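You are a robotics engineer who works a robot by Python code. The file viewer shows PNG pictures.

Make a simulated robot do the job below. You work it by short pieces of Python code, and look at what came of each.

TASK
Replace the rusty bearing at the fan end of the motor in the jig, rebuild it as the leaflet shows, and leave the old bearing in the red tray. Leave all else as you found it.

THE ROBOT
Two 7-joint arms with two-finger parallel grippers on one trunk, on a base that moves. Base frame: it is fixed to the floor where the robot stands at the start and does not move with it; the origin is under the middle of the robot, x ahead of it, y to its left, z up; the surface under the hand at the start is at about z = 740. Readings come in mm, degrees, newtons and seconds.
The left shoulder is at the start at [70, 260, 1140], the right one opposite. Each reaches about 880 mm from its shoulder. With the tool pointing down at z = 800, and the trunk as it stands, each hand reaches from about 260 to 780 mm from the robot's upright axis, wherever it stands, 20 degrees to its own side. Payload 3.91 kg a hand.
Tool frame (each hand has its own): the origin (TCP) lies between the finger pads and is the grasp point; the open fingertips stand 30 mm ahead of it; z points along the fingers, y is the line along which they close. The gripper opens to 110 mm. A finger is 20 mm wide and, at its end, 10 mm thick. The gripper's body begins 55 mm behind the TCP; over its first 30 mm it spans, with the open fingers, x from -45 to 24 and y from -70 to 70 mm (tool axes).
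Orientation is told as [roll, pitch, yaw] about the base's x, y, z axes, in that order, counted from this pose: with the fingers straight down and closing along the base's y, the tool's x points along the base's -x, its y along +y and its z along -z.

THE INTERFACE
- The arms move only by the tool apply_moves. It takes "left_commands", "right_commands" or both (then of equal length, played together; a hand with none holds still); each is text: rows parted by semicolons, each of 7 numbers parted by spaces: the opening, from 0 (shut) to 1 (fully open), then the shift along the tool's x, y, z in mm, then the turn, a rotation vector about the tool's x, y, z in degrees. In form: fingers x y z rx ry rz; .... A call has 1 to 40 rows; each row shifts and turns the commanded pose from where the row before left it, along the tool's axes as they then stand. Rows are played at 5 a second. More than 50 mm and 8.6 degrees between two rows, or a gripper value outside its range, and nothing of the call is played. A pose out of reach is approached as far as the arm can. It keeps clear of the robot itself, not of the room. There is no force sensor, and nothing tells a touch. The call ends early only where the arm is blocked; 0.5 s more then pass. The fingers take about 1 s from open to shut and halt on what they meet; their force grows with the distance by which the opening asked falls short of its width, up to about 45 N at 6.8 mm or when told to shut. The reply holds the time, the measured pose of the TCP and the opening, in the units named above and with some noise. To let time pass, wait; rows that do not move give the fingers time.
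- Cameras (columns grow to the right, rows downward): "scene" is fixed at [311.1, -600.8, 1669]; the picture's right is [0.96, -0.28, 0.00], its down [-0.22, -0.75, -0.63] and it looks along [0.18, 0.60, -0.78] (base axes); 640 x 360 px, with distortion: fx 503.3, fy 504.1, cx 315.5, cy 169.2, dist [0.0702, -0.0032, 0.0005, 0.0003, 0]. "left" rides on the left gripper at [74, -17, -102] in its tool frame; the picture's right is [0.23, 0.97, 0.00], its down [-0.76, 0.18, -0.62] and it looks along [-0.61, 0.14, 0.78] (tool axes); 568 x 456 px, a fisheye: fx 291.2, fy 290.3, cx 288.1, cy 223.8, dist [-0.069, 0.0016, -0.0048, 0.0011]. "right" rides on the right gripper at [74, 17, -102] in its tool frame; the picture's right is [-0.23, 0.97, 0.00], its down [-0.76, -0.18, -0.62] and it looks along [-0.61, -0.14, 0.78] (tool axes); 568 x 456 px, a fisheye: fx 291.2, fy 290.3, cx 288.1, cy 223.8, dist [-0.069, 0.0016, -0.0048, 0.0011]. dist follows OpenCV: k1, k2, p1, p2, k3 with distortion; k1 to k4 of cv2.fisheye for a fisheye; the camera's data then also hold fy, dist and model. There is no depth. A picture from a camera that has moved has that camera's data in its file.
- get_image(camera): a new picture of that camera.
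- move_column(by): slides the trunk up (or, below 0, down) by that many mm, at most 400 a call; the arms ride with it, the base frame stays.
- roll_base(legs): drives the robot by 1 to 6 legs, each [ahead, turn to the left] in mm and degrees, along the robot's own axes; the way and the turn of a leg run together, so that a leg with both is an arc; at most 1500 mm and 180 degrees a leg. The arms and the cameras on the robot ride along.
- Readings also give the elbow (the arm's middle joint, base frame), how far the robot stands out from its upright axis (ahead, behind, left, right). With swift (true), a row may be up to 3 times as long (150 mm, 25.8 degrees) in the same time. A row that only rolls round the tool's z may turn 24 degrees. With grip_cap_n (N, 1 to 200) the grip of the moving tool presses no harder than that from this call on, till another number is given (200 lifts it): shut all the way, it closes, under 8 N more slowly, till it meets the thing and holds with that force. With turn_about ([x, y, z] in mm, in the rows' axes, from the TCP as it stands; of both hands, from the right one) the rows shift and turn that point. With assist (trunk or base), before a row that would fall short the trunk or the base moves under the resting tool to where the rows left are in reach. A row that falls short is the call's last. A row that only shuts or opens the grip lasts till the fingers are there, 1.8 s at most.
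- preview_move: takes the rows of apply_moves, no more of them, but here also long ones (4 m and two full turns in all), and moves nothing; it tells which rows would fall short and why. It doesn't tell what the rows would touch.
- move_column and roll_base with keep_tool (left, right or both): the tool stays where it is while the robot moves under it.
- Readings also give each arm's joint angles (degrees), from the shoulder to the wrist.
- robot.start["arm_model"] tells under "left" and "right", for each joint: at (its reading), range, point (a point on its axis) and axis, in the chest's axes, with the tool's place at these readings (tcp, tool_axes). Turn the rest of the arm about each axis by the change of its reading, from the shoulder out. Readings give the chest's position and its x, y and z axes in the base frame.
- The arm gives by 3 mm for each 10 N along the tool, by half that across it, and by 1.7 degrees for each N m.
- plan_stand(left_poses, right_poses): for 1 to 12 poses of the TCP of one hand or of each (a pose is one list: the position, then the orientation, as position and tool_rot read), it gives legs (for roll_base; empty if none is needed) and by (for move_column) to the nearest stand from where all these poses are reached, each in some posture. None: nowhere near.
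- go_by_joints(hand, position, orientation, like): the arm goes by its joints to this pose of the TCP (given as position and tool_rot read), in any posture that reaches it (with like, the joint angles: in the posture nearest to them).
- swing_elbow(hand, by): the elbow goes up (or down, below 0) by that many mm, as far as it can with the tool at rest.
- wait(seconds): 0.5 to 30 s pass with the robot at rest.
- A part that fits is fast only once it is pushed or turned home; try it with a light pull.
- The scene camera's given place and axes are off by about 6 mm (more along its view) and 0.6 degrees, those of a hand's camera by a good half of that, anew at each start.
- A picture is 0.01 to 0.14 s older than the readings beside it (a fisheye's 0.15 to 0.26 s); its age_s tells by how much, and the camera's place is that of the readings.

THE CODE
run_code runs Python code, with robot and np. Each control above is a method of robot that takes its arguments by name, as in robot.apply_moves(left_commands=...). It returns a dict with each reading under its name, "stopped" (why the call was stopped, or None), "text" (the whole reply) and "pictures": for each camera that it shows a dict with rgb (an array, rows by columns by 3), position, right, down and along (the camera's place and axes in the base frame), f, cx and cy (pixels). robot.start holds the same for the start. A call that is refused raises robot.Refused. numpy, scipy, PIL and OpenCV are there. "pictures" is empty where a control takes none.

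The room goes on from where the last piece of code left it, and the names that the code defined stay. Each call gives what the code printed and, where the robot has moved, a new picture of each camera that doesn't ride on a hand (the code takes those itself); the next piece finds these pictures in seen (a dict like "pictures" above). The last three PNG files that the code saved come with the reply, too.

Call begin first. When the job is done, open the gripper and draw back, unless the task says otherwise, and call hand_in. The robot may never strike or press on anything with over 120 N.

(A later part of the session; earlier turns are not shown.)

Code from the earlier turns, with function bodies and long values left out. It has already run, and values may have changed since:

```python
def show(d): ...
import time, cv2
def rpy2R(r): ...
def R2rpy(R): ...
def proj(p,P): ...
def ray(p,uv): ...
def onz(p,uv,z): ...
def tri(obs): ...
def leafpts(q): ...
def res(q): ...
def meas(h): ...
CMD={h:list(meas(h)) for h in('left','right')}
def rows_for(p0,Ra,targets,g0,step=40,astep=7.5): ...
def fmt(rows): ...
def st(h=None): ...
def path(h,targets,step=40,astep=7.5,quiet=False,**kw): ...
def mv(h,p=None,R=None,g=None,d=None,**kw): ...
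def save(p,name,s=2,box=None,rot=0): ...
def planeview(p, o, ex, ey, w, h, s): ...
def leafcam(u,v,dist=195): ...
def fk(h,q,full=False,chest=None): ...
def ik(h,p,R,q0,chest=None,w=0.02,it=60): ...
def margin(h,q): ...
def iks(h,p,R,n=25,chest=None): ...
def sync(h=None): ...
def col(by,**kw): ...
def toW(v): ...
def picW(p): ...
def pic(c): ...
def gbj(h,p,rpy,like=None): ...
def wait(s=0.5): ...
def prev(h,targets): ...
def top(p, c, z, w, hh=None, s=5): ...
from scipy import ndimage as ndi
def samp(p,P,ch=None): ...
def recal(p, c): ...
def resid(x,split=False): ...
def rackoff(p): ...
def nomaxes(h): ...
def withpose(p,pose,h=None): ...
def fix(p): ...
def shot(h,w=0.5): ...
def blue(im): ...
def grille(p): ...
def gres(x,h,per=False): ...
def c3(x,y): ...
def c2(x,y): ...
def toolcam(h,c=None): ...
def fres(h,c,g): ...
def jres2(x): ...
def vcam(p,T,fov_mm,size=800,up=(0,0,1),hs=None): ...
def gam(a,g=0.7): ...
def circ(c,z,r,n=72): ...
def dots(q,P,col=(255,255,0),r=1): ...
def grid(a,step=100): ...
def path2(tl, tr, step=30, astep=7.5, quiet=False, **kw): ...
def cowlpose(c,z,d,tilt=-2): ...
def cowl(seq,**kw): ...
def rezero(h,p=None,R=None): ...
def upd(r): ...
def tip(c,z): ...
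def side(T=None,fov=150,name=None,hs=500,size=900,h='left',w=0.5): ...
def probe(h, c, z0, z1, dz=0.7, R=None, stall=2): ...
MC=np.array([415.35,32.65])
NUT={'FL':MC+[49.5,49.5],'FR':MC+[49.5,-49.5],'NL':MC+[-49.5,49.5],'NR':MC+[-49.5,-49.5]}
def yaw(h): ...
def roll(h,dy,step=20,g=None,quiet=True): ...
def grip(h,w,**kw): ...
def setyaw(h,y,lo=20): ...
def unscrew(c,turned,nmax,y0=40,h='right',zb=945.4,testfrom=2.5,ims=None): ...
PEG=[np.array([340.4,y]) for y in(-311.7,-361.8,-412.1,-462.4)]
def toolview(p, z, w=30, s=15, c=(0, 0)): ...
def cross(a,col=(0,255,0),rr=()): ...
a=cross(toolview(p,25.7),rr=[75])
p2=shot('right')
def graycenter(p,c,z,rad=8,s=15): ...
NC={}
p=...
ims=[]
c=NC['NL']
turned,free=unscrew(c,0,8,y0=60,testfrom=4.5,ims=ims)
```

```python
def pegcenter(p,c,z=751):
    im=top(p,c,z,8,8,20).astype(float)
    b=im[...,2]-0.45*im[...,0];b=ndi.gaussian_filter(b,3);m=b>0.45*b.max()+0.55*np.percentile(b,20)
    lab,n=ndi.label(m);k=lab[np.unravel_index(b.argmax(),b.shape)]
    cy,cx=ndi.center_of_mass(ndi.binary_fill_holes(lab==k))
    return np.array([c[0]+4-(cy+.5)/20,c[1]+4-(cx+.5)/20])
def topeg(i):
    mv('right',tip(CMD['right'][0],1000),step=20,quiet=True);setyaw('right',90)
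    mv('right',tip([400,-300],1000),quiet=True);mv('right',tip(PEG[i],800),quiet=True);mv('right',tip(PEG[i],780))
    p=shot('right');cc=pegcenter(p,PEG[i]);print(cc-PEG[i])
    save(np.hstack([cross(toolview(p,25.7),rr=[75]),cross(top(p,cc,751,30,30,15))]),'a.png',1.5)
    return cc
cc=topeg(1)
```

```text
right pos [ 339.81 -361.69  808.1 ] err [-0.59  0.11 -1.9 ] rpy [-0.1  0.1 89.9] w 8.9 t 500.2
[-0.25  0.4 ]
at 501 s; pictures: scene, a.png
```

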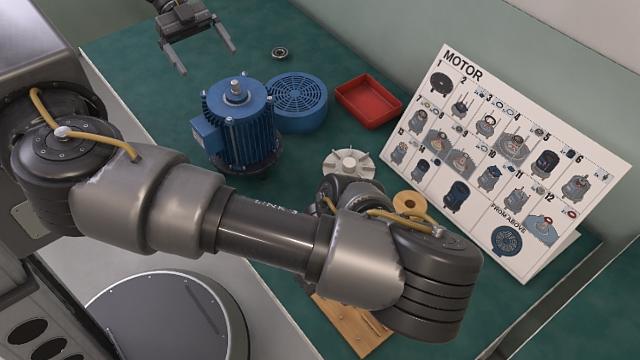

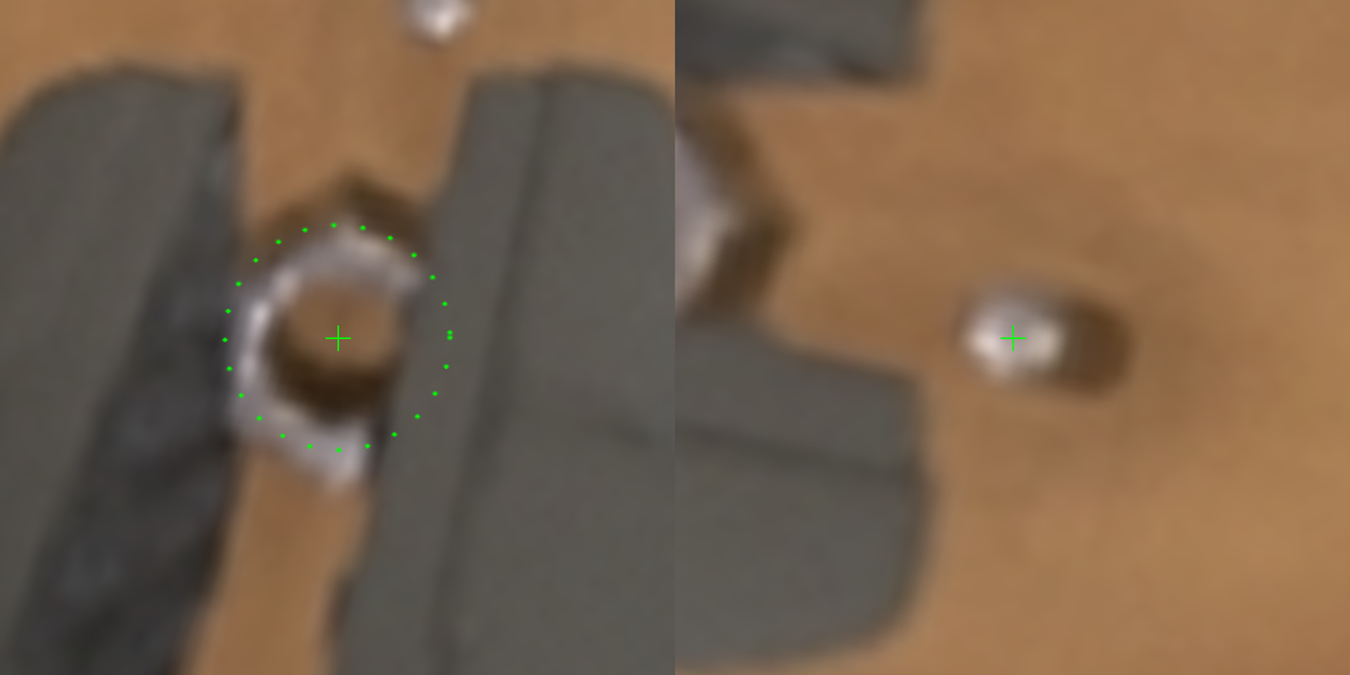

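```python
def onpeg(i,c):
    z=probe('right',c,750,745.0,dz=1.25)
    p=shot('right',0);zz=meas('right')[0][2]-30
    save(cross(toolview(p,25.7),rr=[75]),'b.png',1)
    if zz<748:
        mv('right',tip(c,746.3),quiet=True);grip('right',22);mv('right',tip(c,800),quiet=True);PEG[i]=c.copy();return True
    print('not down');return False
def nextnut(k):
    mv('right',tip([380,-250],1000),g=22/110,quiet=True)
    c=NC[k];mv('right',tip(c,1000),[0,0,60],quiet=True);mv('right',tip(c,958),step=20)
    ims=[]
    turned,free=unscrew(c,0,8,y0=60,testfrom=4.5,ims=ims);print(turned,free)
    save(np.hstack(ims),'c.png',1);return free
if onpeg(1,cc-[0.2,0.4]):
    if nextnut('FR'): cc=topeg(2)
```

```text
[(748.8, np.float64(748.3)), (747.5, np.float64(747.7)), (746.2, np.float64(746.7)), (745.0, np.float64(746.7))]
right pos [464.76 -16.23 985.1 ] err [ 0.44  1.05 -2.9 ] rpy [-0.  -0.1 59.6] w 22.0 t 512.6
300 9.0 9.0
600 9.1 9.1
900 8.9 8.9
1200 8.9 8.9
1500 9.2 9.2
1800 9.2 9.2 pull err -5.6 moved 0.0
2100 9.1 9.1 pull err -1.3 moved 4.3
2100 True
right pos [ 337.97 -411.73  808.6 ] err [-2.43  0.37 -1.4 ] rpy [-0.1 -0.1 89.9] w 9.1 t 592.8
[1.04 0.38]
at 593 s; pictures: scene, b.png, c.png, a.png
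```

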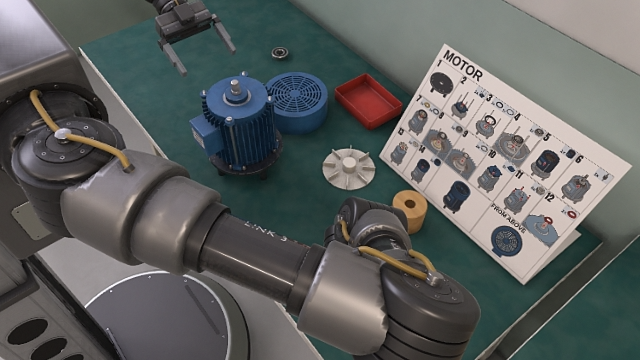

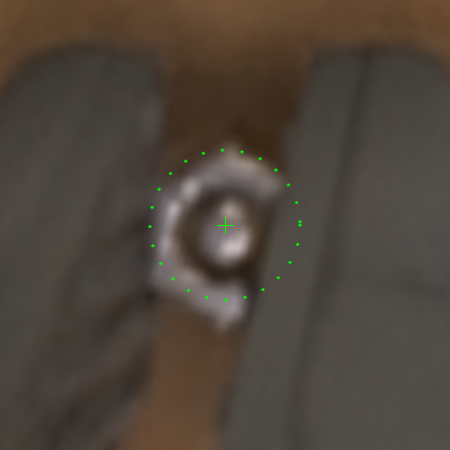

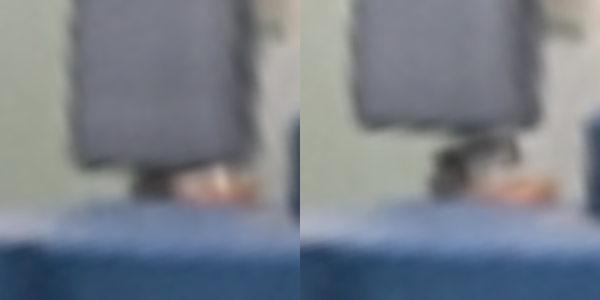

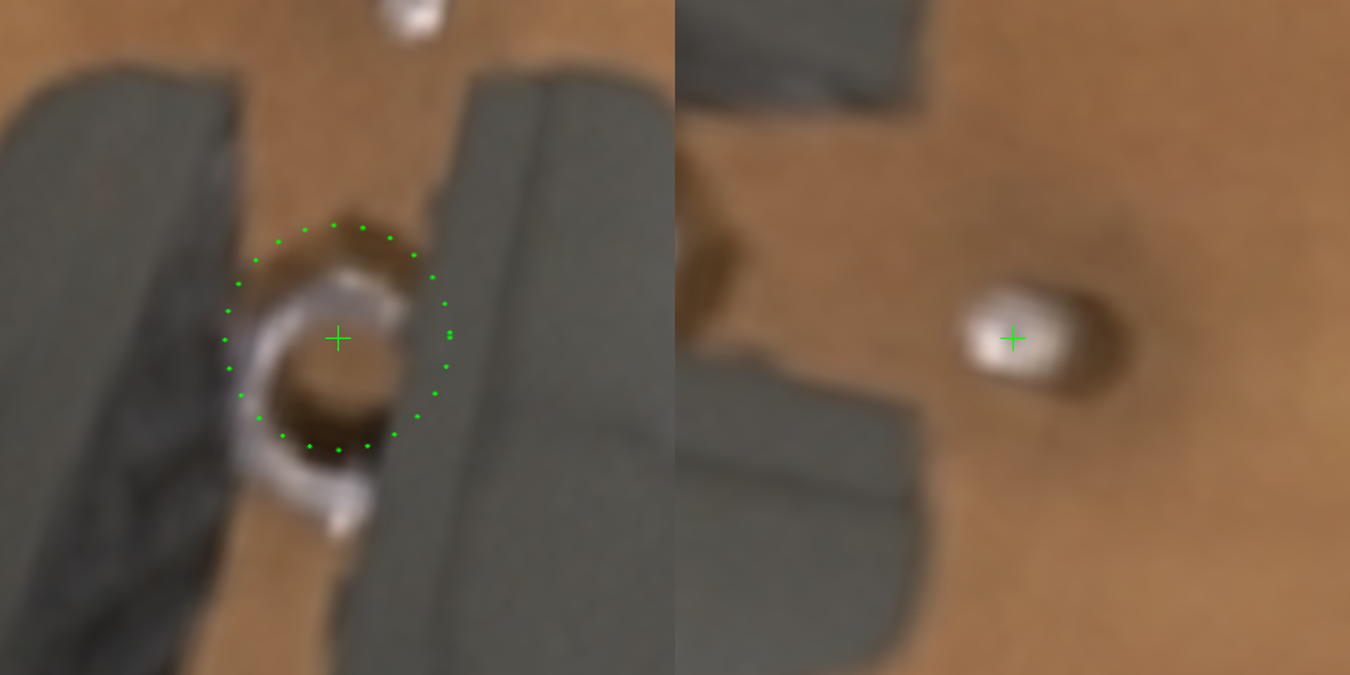

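```python
ok=onpeg(2,cc-[0,2.7]);print(ok)
if ok:
    PEG[2]=np.array([340.2,-411.8])
    mv('right',tip([380,-250],1000),g=22/110)
    rezero('right')
    p=shot('right')
```

```text
[(748.8, np.float64(747.1)), (747.5, np.float64(747.4)), (746.2, np.float64(746.3)), (745.0, np.float64(746.3))]
True
right pos [ 380.01 -247.68 1029.1 ] err [ 0.01  2.32 -0.9 ] rpy [ 0.  -0.1 89.9] w 21.8 t 603.4
right [ 380.11 -250.41 1031.4 ] [-0.1 -0.1 89.9] w 21.8 j [114.2, 40.2, -110.2, 140.0, -73.4, 8.5, 98.6] t 604.9
at 605 s; pictures: scene, b.png
```

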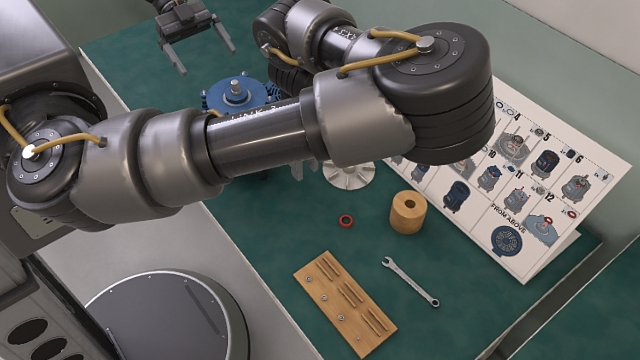

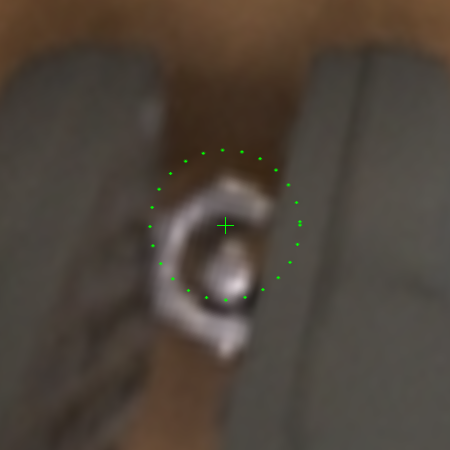

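```python
def nextnut(k):
    c=NUT[k];mv('right',tip(c,1000),[0,0,60],quiet=True,g=26/110);mv('right',tip(c,958),step=20)
    p=shot('right');c,A=graycenter(p,NUT[k],949.3);print(k,c-NUT[k],A)
    assert np.linalg.norm(c-NUT[k])<2.5
    ims=[]
    turned,free=unscrew(c,0,8,y0=60,testfrom=4.5,ims=ims);print(turned,free)
    save(np.hstack(ims),'c.png',1);return free
def topeg(i):
    mv('right',tip(CMD['right'][0],1000),step=20);setyaw('right',90)
    mv('right',tip([440,-200],1000));mv('right',tip([430,-330],880));mv('right',tip(PEG[i],800));mv('right',tip(PEG[i],780))
    p=shot('right');cc=pegcenter(p,PEG[i]);print(cc-PEG[i])
    save(np.hstack([cross(toolview(p,25.7),rr=[75]),cross(top(p,cc,751,30,30,15))]),'a.png',1.5)
    return cc
if nextnut('NR'): cc=topeg(3)
```

```text
right pos [366.03 -17.04 988.6 ] err [ 0.18 -0.19  0.6 ] rpy [-0.2  0.  59.8] w 26.0 t 608.3
NR [0.81 0.63] 101.17777777777778
300 8.9 8.9
600 9.2 9.2
900 9.0 9.0
1200 8.9 8.8
1500 9.0 9.0
1800 9.2 9.2 pull err -3.4 moved 1.4
2100 9.1 9.1 pull err 0.1 moved 4.7
2100 True
right pos [ 366.2   -16.35 1030.2 ] err [-0.46 -0.14  0.2 ] rpy [ 0.1  0.1 -0.3] w 9.1 t 683.0
right pos [ 440.73 -200.53 1030.9 ] err [ 0.73 -0.53  0.9 ] rpy [ 0.   0.  90.1] w 9.1 t 687.9
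right pos [ 429.36 -329.49  911.6 ] err [-0.64  0.51  1.6 ] rpy [ 0.   0.  90.1] w 9.1 t 689.5
right pos [ 339.31 -461.84  829.  ] err [-1.09  0.56 -1.  ] rpy [ 0.   0.  90.1] w 9.1 t 691.1
right pos [ 339.   -463.44  809.6 ] err [-1.4  -1.04 -0.4 ] rpy [ 0.  -0.1 90.1] w 9.1 t 691.8
[0.73 1.8 ]
at 692 s; pictures: scene, c.png, a.png
```

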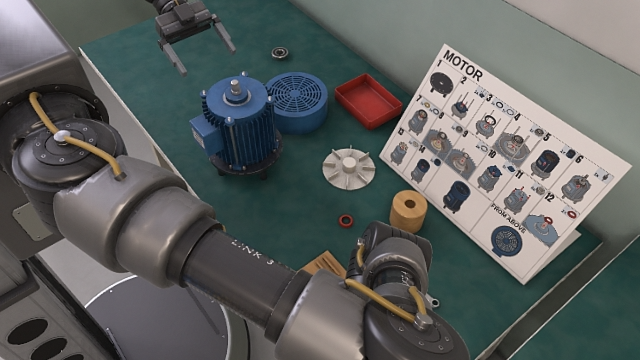

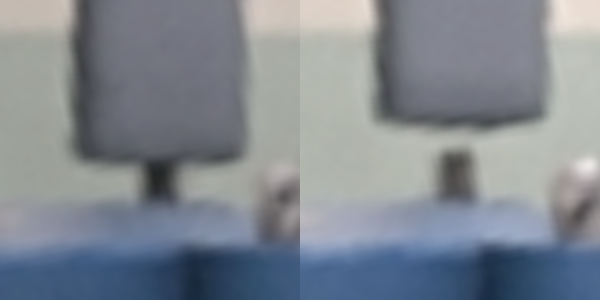

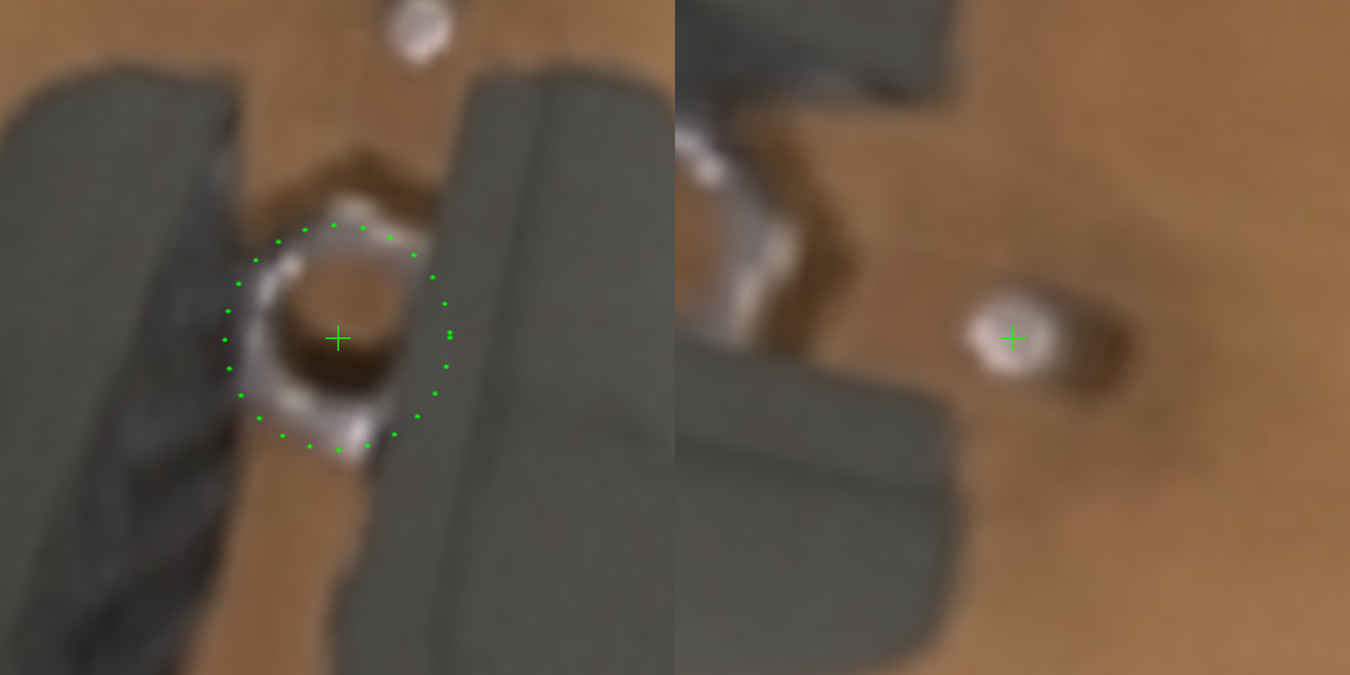

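```python
ok=onpeg(3,cc+[0.2,0.5]);print(ok)
if ok:
    PEG[3]=np.array([340.4,-462.0])
    mv('right',tip([430,-330],880));mv('right',tip([440,-200],1000),g=70/110)
    mv('right',tip(MC,1000))
    p=shot('right');SHREF=p
    save(grid(top(p,MC,952,160,160,6)),'a.png',1)
    q=side([*MC,950],fov=170,size=1200,hs=600,name='c.png')
```

```text
[(748.8, np.float64(749.7)), (747.5, np.float64(748.3)), (746.2, np.float64(746.6)), (745.0, np.float64(746.6))]
True
right pos [ 428.33 -329.09  911.  ] err [-1.67  0.91  1.  ] rpy [-0.1  0.  89.9] w 22.0 t 701.3
right pos [ 439.19 -200.88 1031.1 ] err [-0.81 -0.88  1.1 ] rpy [-0.2 -0.2 89.9] w 70.1 t 703.5
right pos [ 415.35   32.27 1029.8 ] err [-0.   -0.38 -0.2 ] rpy [-0.1  0.  89.8] w 70.1 t 705.3
at 706 s; pictures: scene, b.png, a.png, c.png
```

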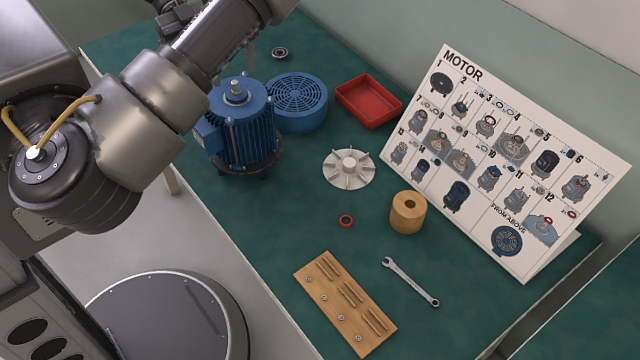

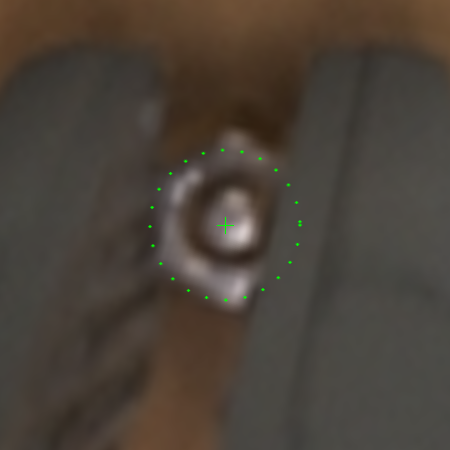

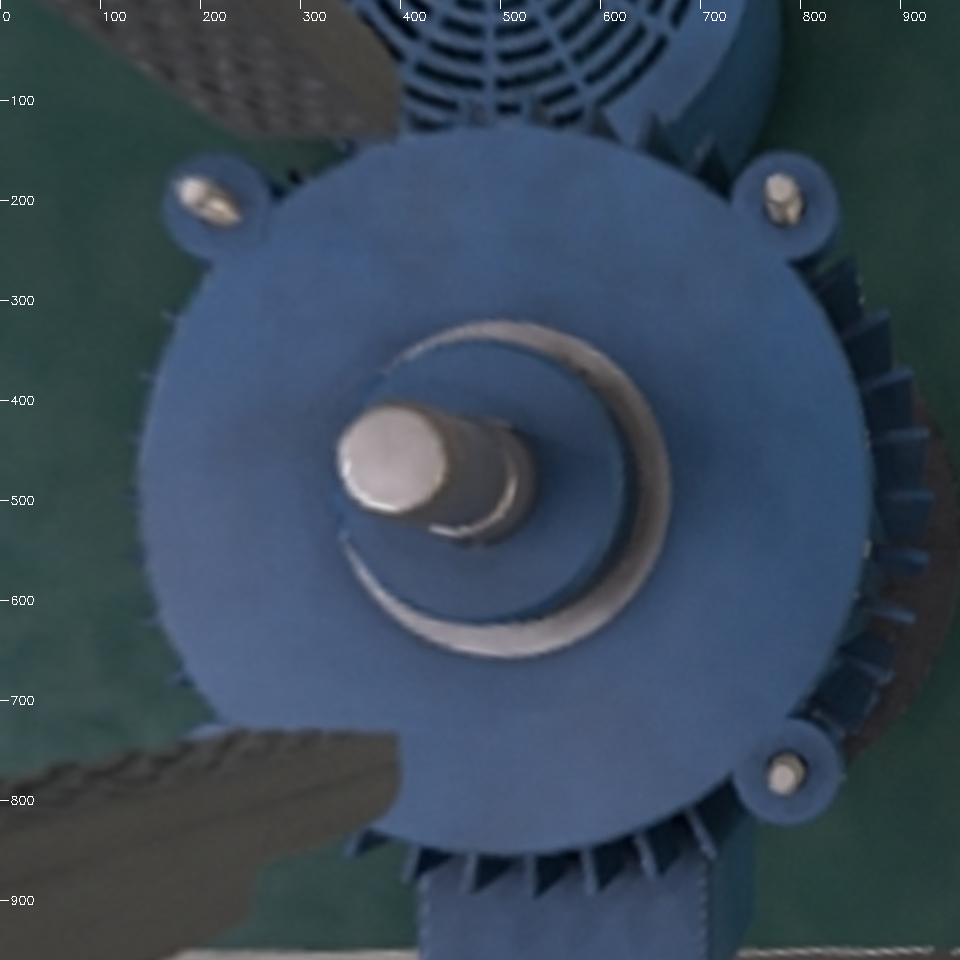

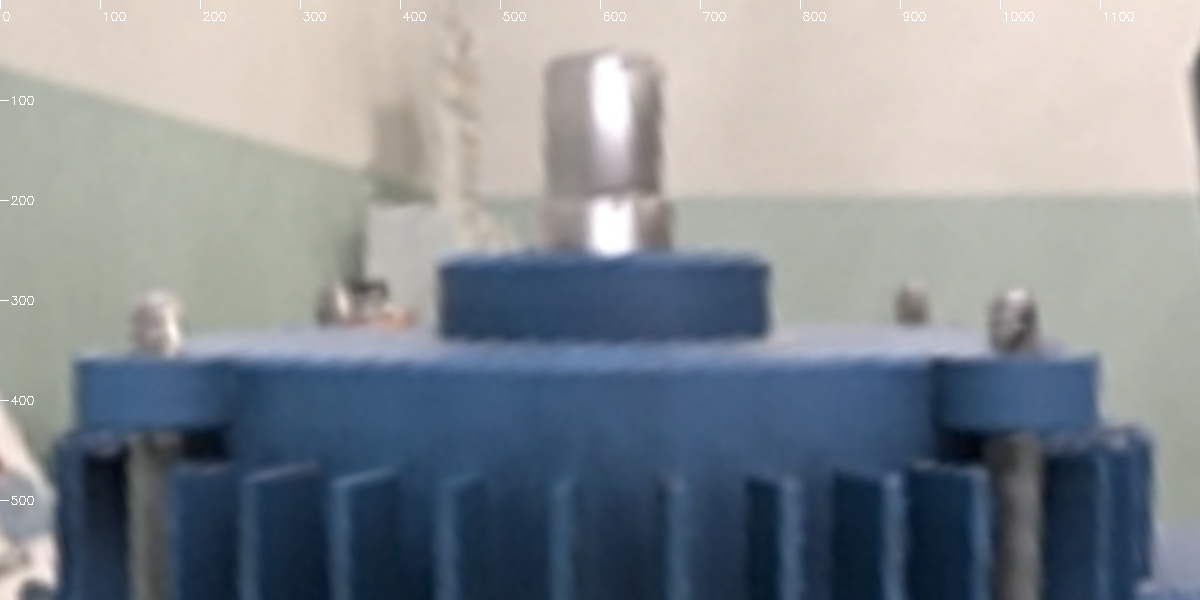

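```python
mv('right',tip(MC,945.8),g=60/110,step=12)
print(grip('right',0))
ims=[side([*MC,955],fov=170,size=900,hs=400)['rgb']]
for z in [948,950,953,957]:
    mv('right',tip(MC,z))
ims.append(side([*MC,955],fov=170,size=900,hs=400)['rgb'])
save(np.vstack(ims),'a.png',1)
```

```text
right pos [415.44  32.23 977.1 ] err [ 0.09 -0.42  1.3 ] rpy [-0.1  0.  89.8] w 59.8 t 708.4
44.9
right pos [415.23  31.99 977.2 ] err [-0.12 -0.66 -0.8 ] rpy [ 0.1  0.  89.9] w 44.9 t 710.5
right pos [415.96  32.99 978.6 ] err [ 0.61  0.34 -1.4 ] rpy [ 0.   0.1 89.9] w 44.9 t 711.0
right pos [416.03  32.1  982.6 ] err [ 0.68 -0.55 -0.4 ] rpy [ 0.   0.  89.9] w 44.9 t 711.5
right pos [415.92  31.82 988.2 ] err [ 0.57 -0.83  1.2 ] rpy [ 0.   0.1 89.9] w 44.9 t 712.0
at 713 s; pictures: scene, a.png
```

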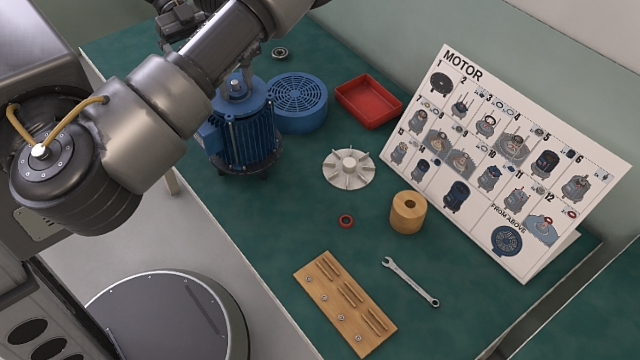

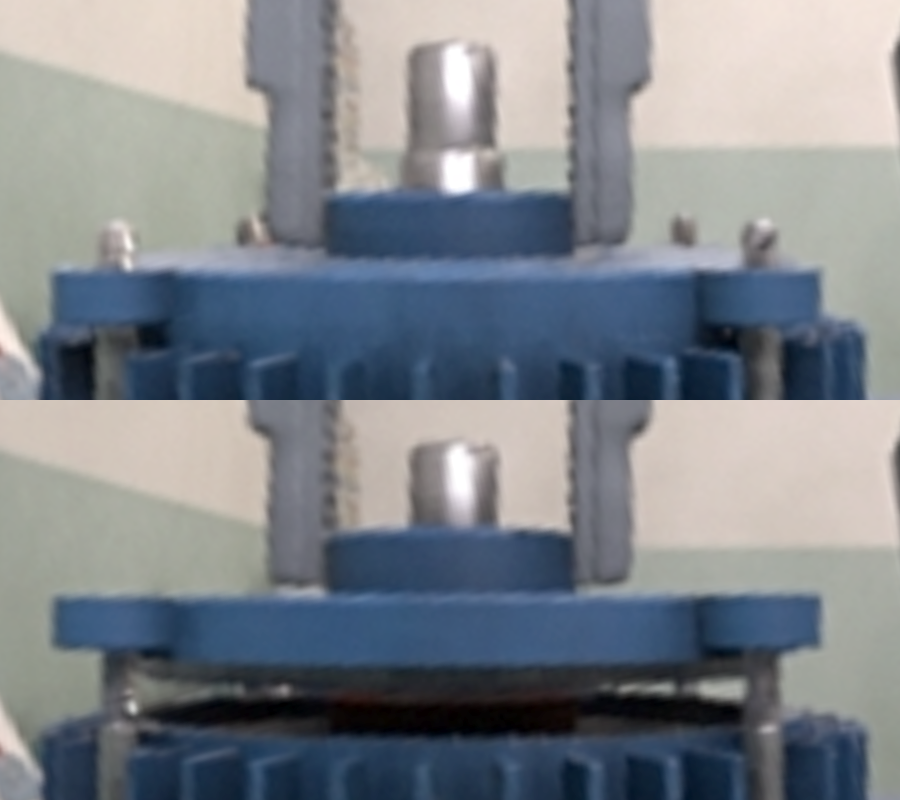

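```python
mv('right',tip(MC,975),step=5)
a=side([*MC,955],fov=170,size=1000,hs=450)['rgb']
mv('right',tip(MC,1020),step=8)
b=side([*MC,975],fov=170,size=1000,hs=700)['rgb']
SHHELD=shot('right',0)
save(grid(np.vstack([a,b])),'a.png',1);save(SHHELD,'b.png')
```

```text
right pos [ 415.55   32.51 1004.3 ] err [ 0.2  -0.14 -0.7 ] rpy [ 0.   0.  89.9] w 44.9 t 713.7
right pos [ 415.05   32.6  1050.1 ] err [-0.3  -0.05  0.1 ] rpy [ 0.   0.  89.9] w 44.9 t 715.8
at 716 s; pictures: scene, a.png, b.png
```

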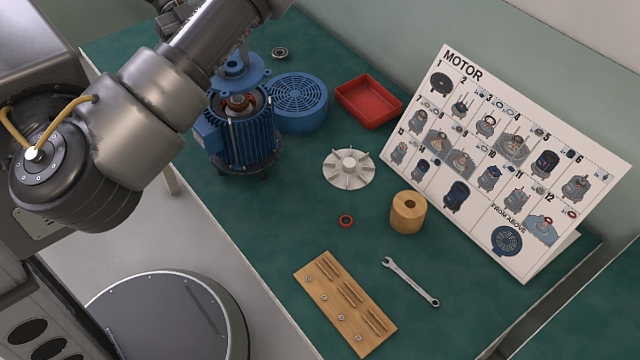

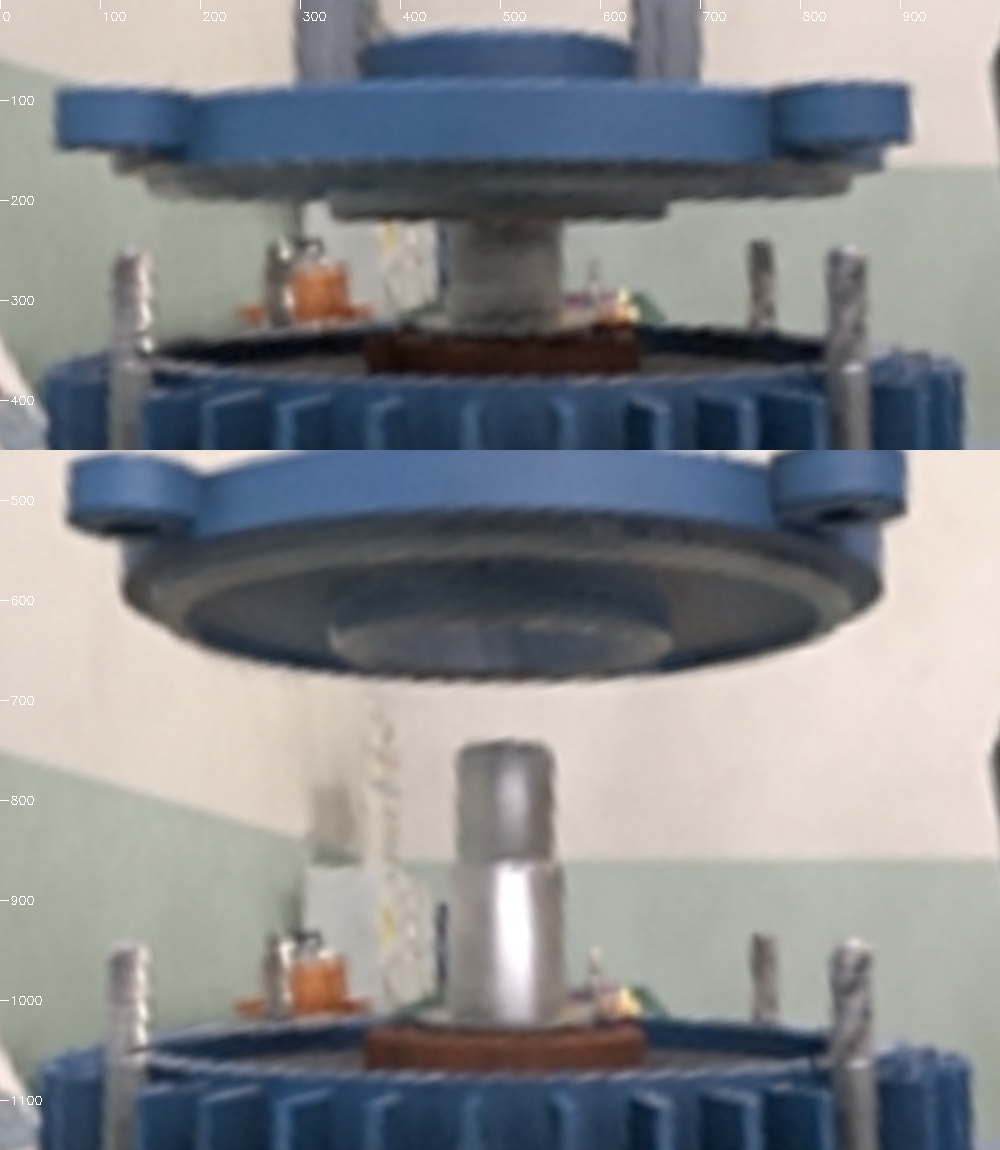

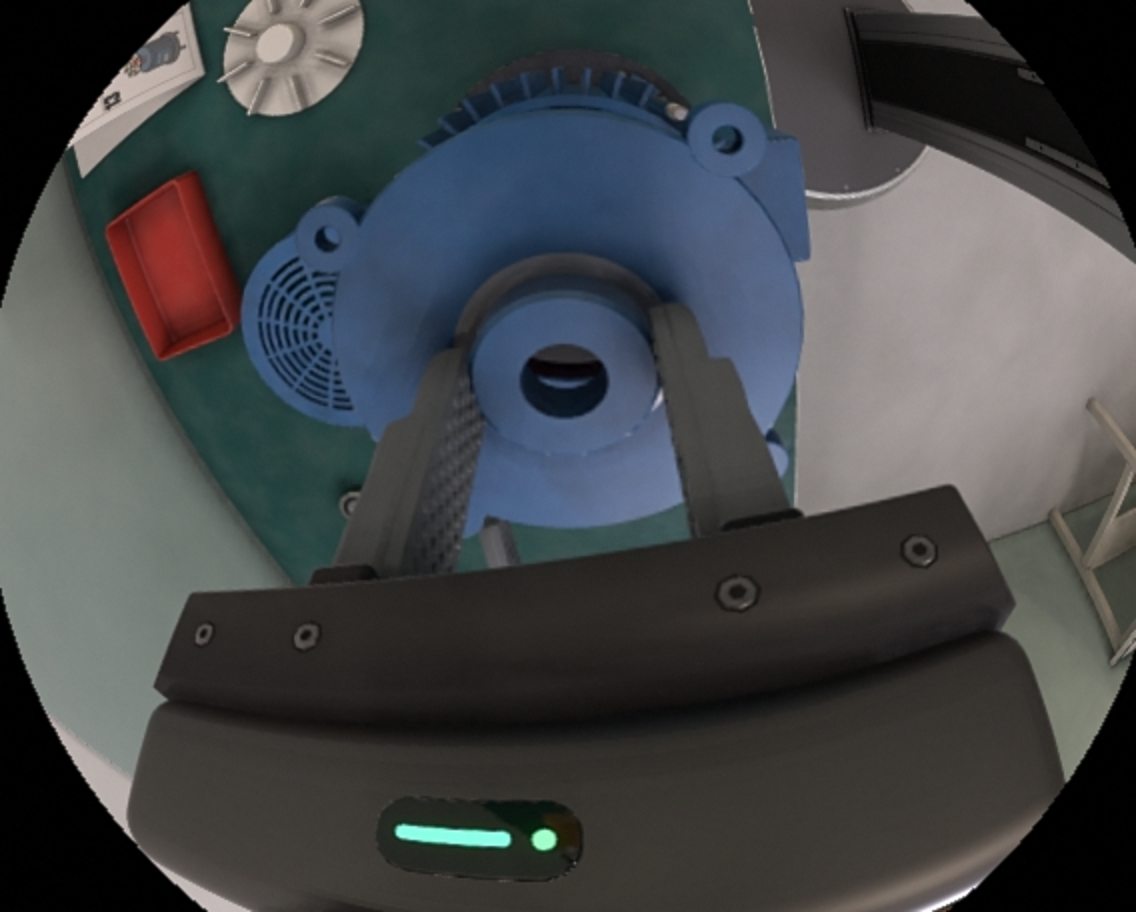

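```python
SP=np.array([400,-175.])
mv('right',tip([420,-175],1020),step=25);mv('right',tip([420,-175],900),step=25);mv('right',tip(SP,775),step=25)
z=probe('right',SP,767,755,dz=1.2)
st('right')
```

```text
right pos [ 420.07 -176.1  1050.5 ] err [ 0.07 -1.1   0.5 ] rpy [ 0.   0.1 89.9] w 44.9 t 718.8
right pos [ 421.21 -176.77  931.1 ] err [ 1.21 -1.77  1.1 ] rpy [ 0.   0.  89.9] w 44.9 t 720.4
right pos [ 400.25 -175.36  805.6 ] err [ 0.25 -0.36  0.6 ] rpy [ 0.   0.  89.9] w 44.9 t 722.1
[(765.8, np.float64(765.7)), (764.6, np.float64(765.2)), (763.4, np.float64(763.5)), (762.2, np.float64(762.3)), (761.0, np.float64(761.8)), (759.8, np.float64(760.3)), (758.6, np.float64(759.2)), (757.4, np.float64(759.2)), (756.2, np.float64(759.2))]
right [ 399.81 -176.47  789.2 ] [ 0.   0.1 89.9] w 44.9 j [82.6, 22.4, -123.3, 112.8, -58.5, -19.7, 87.8] t 732.1
at 732 s; pictures: scene
```

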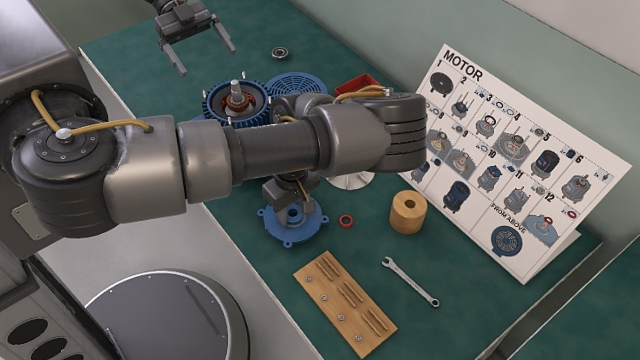

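```python
mv('right',tip(SP,758.8),quiet=True);grip('right',62);mv('right',tip([420,-175],900));mv('right',tip([430,-150],1010),g=1)
OM=[]
for P,rp in [([415,30],[0,0,90]),([415,33],[0,0,180]),([415,36],[0,0,270])]:
    mv('right',tip(P,995),rp);OM.append(shot('right'))
save(np.hstack([grid(gam(top(p,MC,938,100,100,6.4),0.8)) for p in OM]),'a.png',1)
q=side([*MC,945],fov=80,size=1000,hs=500,name='b.png')
mv('right',tip(MC,1010),[0,0,180]);mv('right',tip([420,-60],1030),[0,0,90])
mv('left',[416,150,1010],[0,-45,-90]);mv('left',[416,115,1000],[0,-40,-90])
q=side([*MC,938],fov=130,size=1100,hs=800,name='c.png');OM.append(q['src'])
```

```text
right pos [ 420.28 -176.4   930.8 ] err [ 0.28 -1.4   0.8 ] rpy [ 0.   0.1 89.9] w 61.8 t 735.2
right pos [ 429.   -150.28 1040.4 ] err [-1.   -0.28  0.4 ] rpy [-0.2 -0.1 90. ] w 109.9 t 736.4
right pos [ 415.41   28.91 1025.7 ] err [ 0.41 -1.09  0.7 ] rpy [-0.1 -0.1 89.9] w 109.9 t 738.1
right pos [ 415.79   31.23 1026.1 ] err [ 0.79 -1.77  1.1 ] rpy [  0.2  -0.1 180. ] w 109.9 t 742.2
right pos [ 416.21   34.18 1025.8 ] err [ 1.21 -1.82  0.8 ] rpy [  0.   -0.1 -90.1] w 109.9 t 745.4
right pos [ 417.02   31.6  1039.3 ] err [ 1.67 -1.05 -0.7 ] rpy [ -0.2  -0.1 179.8] w 109.9 t 749.2
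right pos [ 419.2   -61.22 1061.4 ] err [-0.8  -1.22  1.4 ] rpy [-0.1  0.  89.9] w 109.9 t 752.2
left pos [ 415.26  150.5  1009.  ] err [-0.74  0.5  -1.  ] rpy [ -0.3 -45.1 -89.7] w 110.0 t 753.2
left pos [415.21 112.34 999.2 ] err [-0.79 -2.66 -0.8 ] rpy [  0.  -39.9 -89.8] w 110.0 t 754.6
at 755 s; pictures: scene, a.png, b.png, c.png
```

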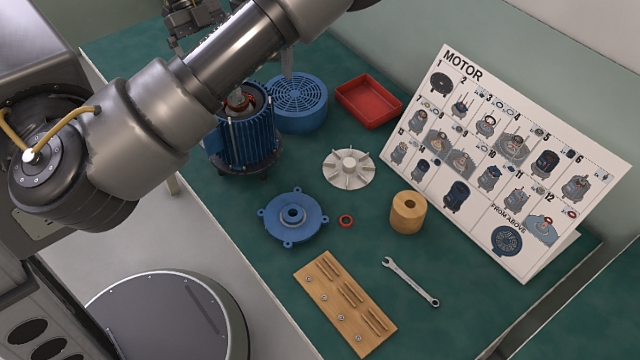

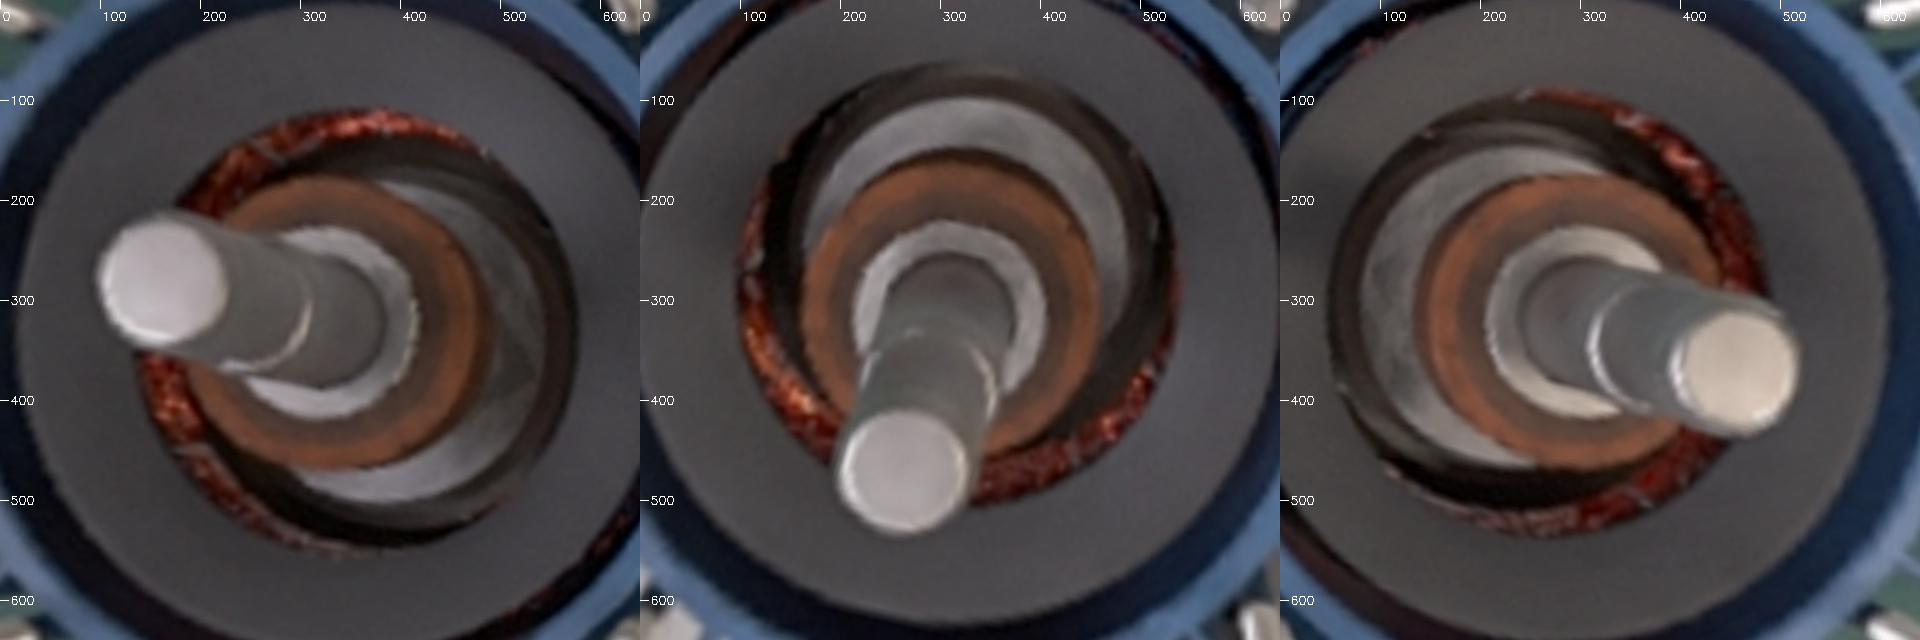

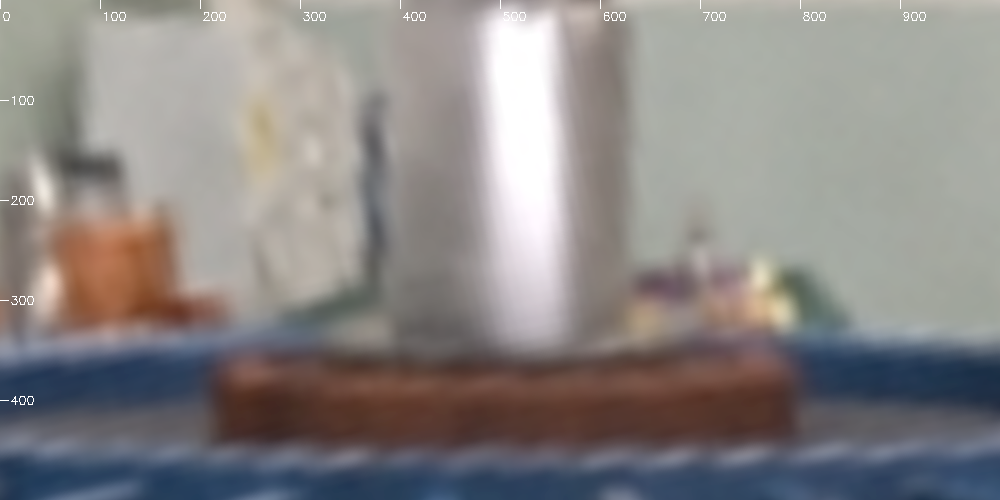

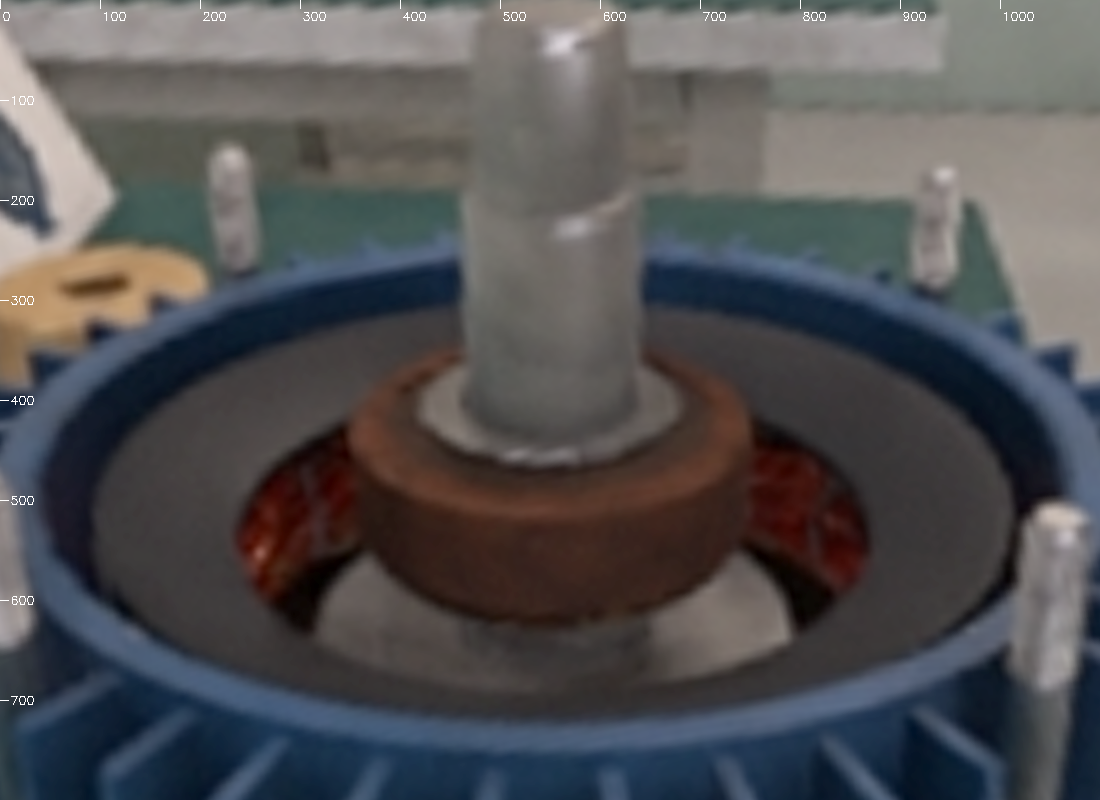

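```python
mv('left',[416,150,1000],[0,-50,-90],quiet=True);mv('left',[416,160,972],[0,-63,-90])
rezero('right',tip(MC,1010),[0,0,90])
mv('right',tip(MC,960),g=37/110,step=12)
p=shot('right')
a=cross(gam(top(p,MC,937.5,60,60,10),0.8),rr=[150,235])
z=probe('right',MC,940,934.5,dz=0.8)
p=shot('right',0);b=cross(gam(toolview(p,28.5,60,10),0.8),rr=[150,235])
q=side([*MC,942],fov=80,size=1200,hs=400)
save(np.vstack([np.hstack([a,b]),grid(q['rgb'])]),'a.png',1)
```

```text
left pos [415.29 159.52 972.  ] err [-0.71 -0.48  0.  ] rpy [  0.1 -63.  -90. ] w 110.0 t 757.5
right [ 414.54   33.23 1039.9 ] [ 0.1  0.1 90. ] w 109.9 j [114.5, -4.5, -105.8, 106.3, -66.2, 18.6, 112.0] t 758.7
right pos [415.75  33.29 989.5 ] err [ 0.4   0.64 -0.5 ] rpy [ 0.1  0.1 90. ] w 37.3 t 760.2
[(939.2, np.float64(940.2)), (938.4, np.float64(940.2)), (937.6, np.float64(938.6)), (936.8, np.float64(937.5)), (936.0, np.float64(937.5)), (935.2, np.float64(937.0)), (934.4, np.float64(937.0))]
at 769 s; pictures: scene, a.png
```

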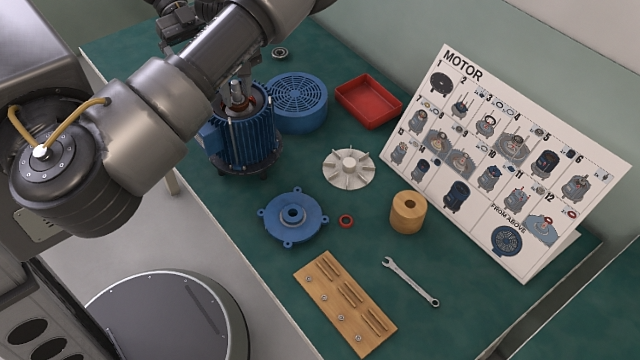

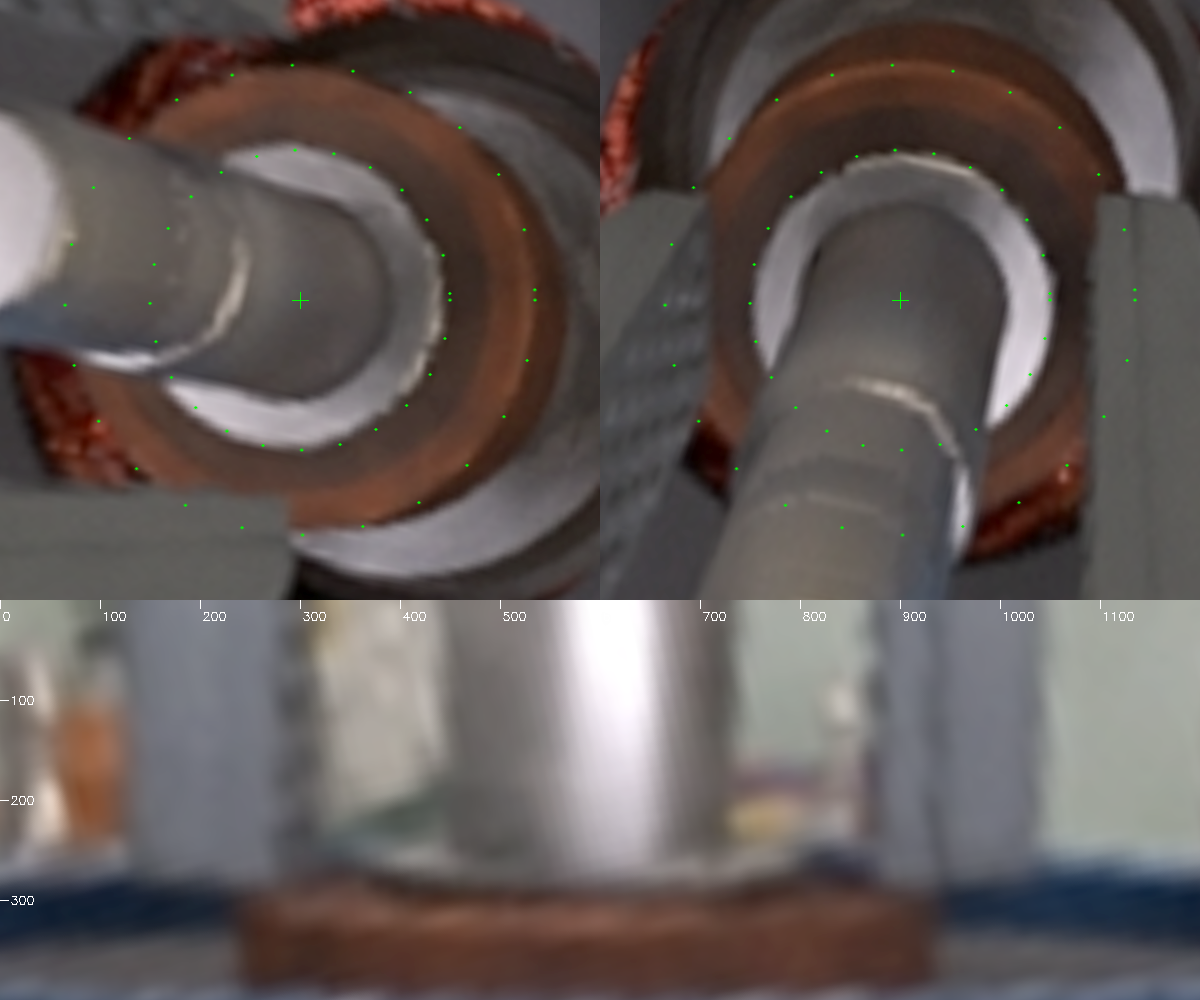

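```python
mv('right',tip(MC,936.0));wait(0.5)
print(grip('right',0,grip_cap_n=20))
ims=[];ims2=[]
for z in [936.0,939,945]:
    mv('right',tip(MC,z),step=2)
    p=shot('right');ims.append(cross(gam(toolview(p,28.5,50,8),0.8),rr=[120]))
    ims2.append(side([*MC,944],fov=60,size=400,hs=300,w=0)['rgb'])
save(np.vstack([np.hstack(ims),np.hstack(ims2)]),'a.png',1.3)
```

```text
right pos [415.01  33.05 967.  ] err [-0.34  0.4   1.  ] rpy [ 0.   0.1 90. ] w 37.3 t 768.9
28.1
right pos [414.75  31.86 966.5 ] err [-0.6  -0.79  0.5 ] rpy [ 0.   0.1 90. ] w 28.1 t 770.7
right pos [416.36  32.94 969.5 ] err [1.01 0.29 0.5 ] rpy [ 0.1  0.1 90.1] w 28.1 t 772.0
right pos [415.59  31.53 974.  ] err [ 0.24 -1.12 -1.  ] rpy [ 0.1  0.1 90. ] w 28.1 t 773.4
at 774 s; pictures: scene, a.png
```

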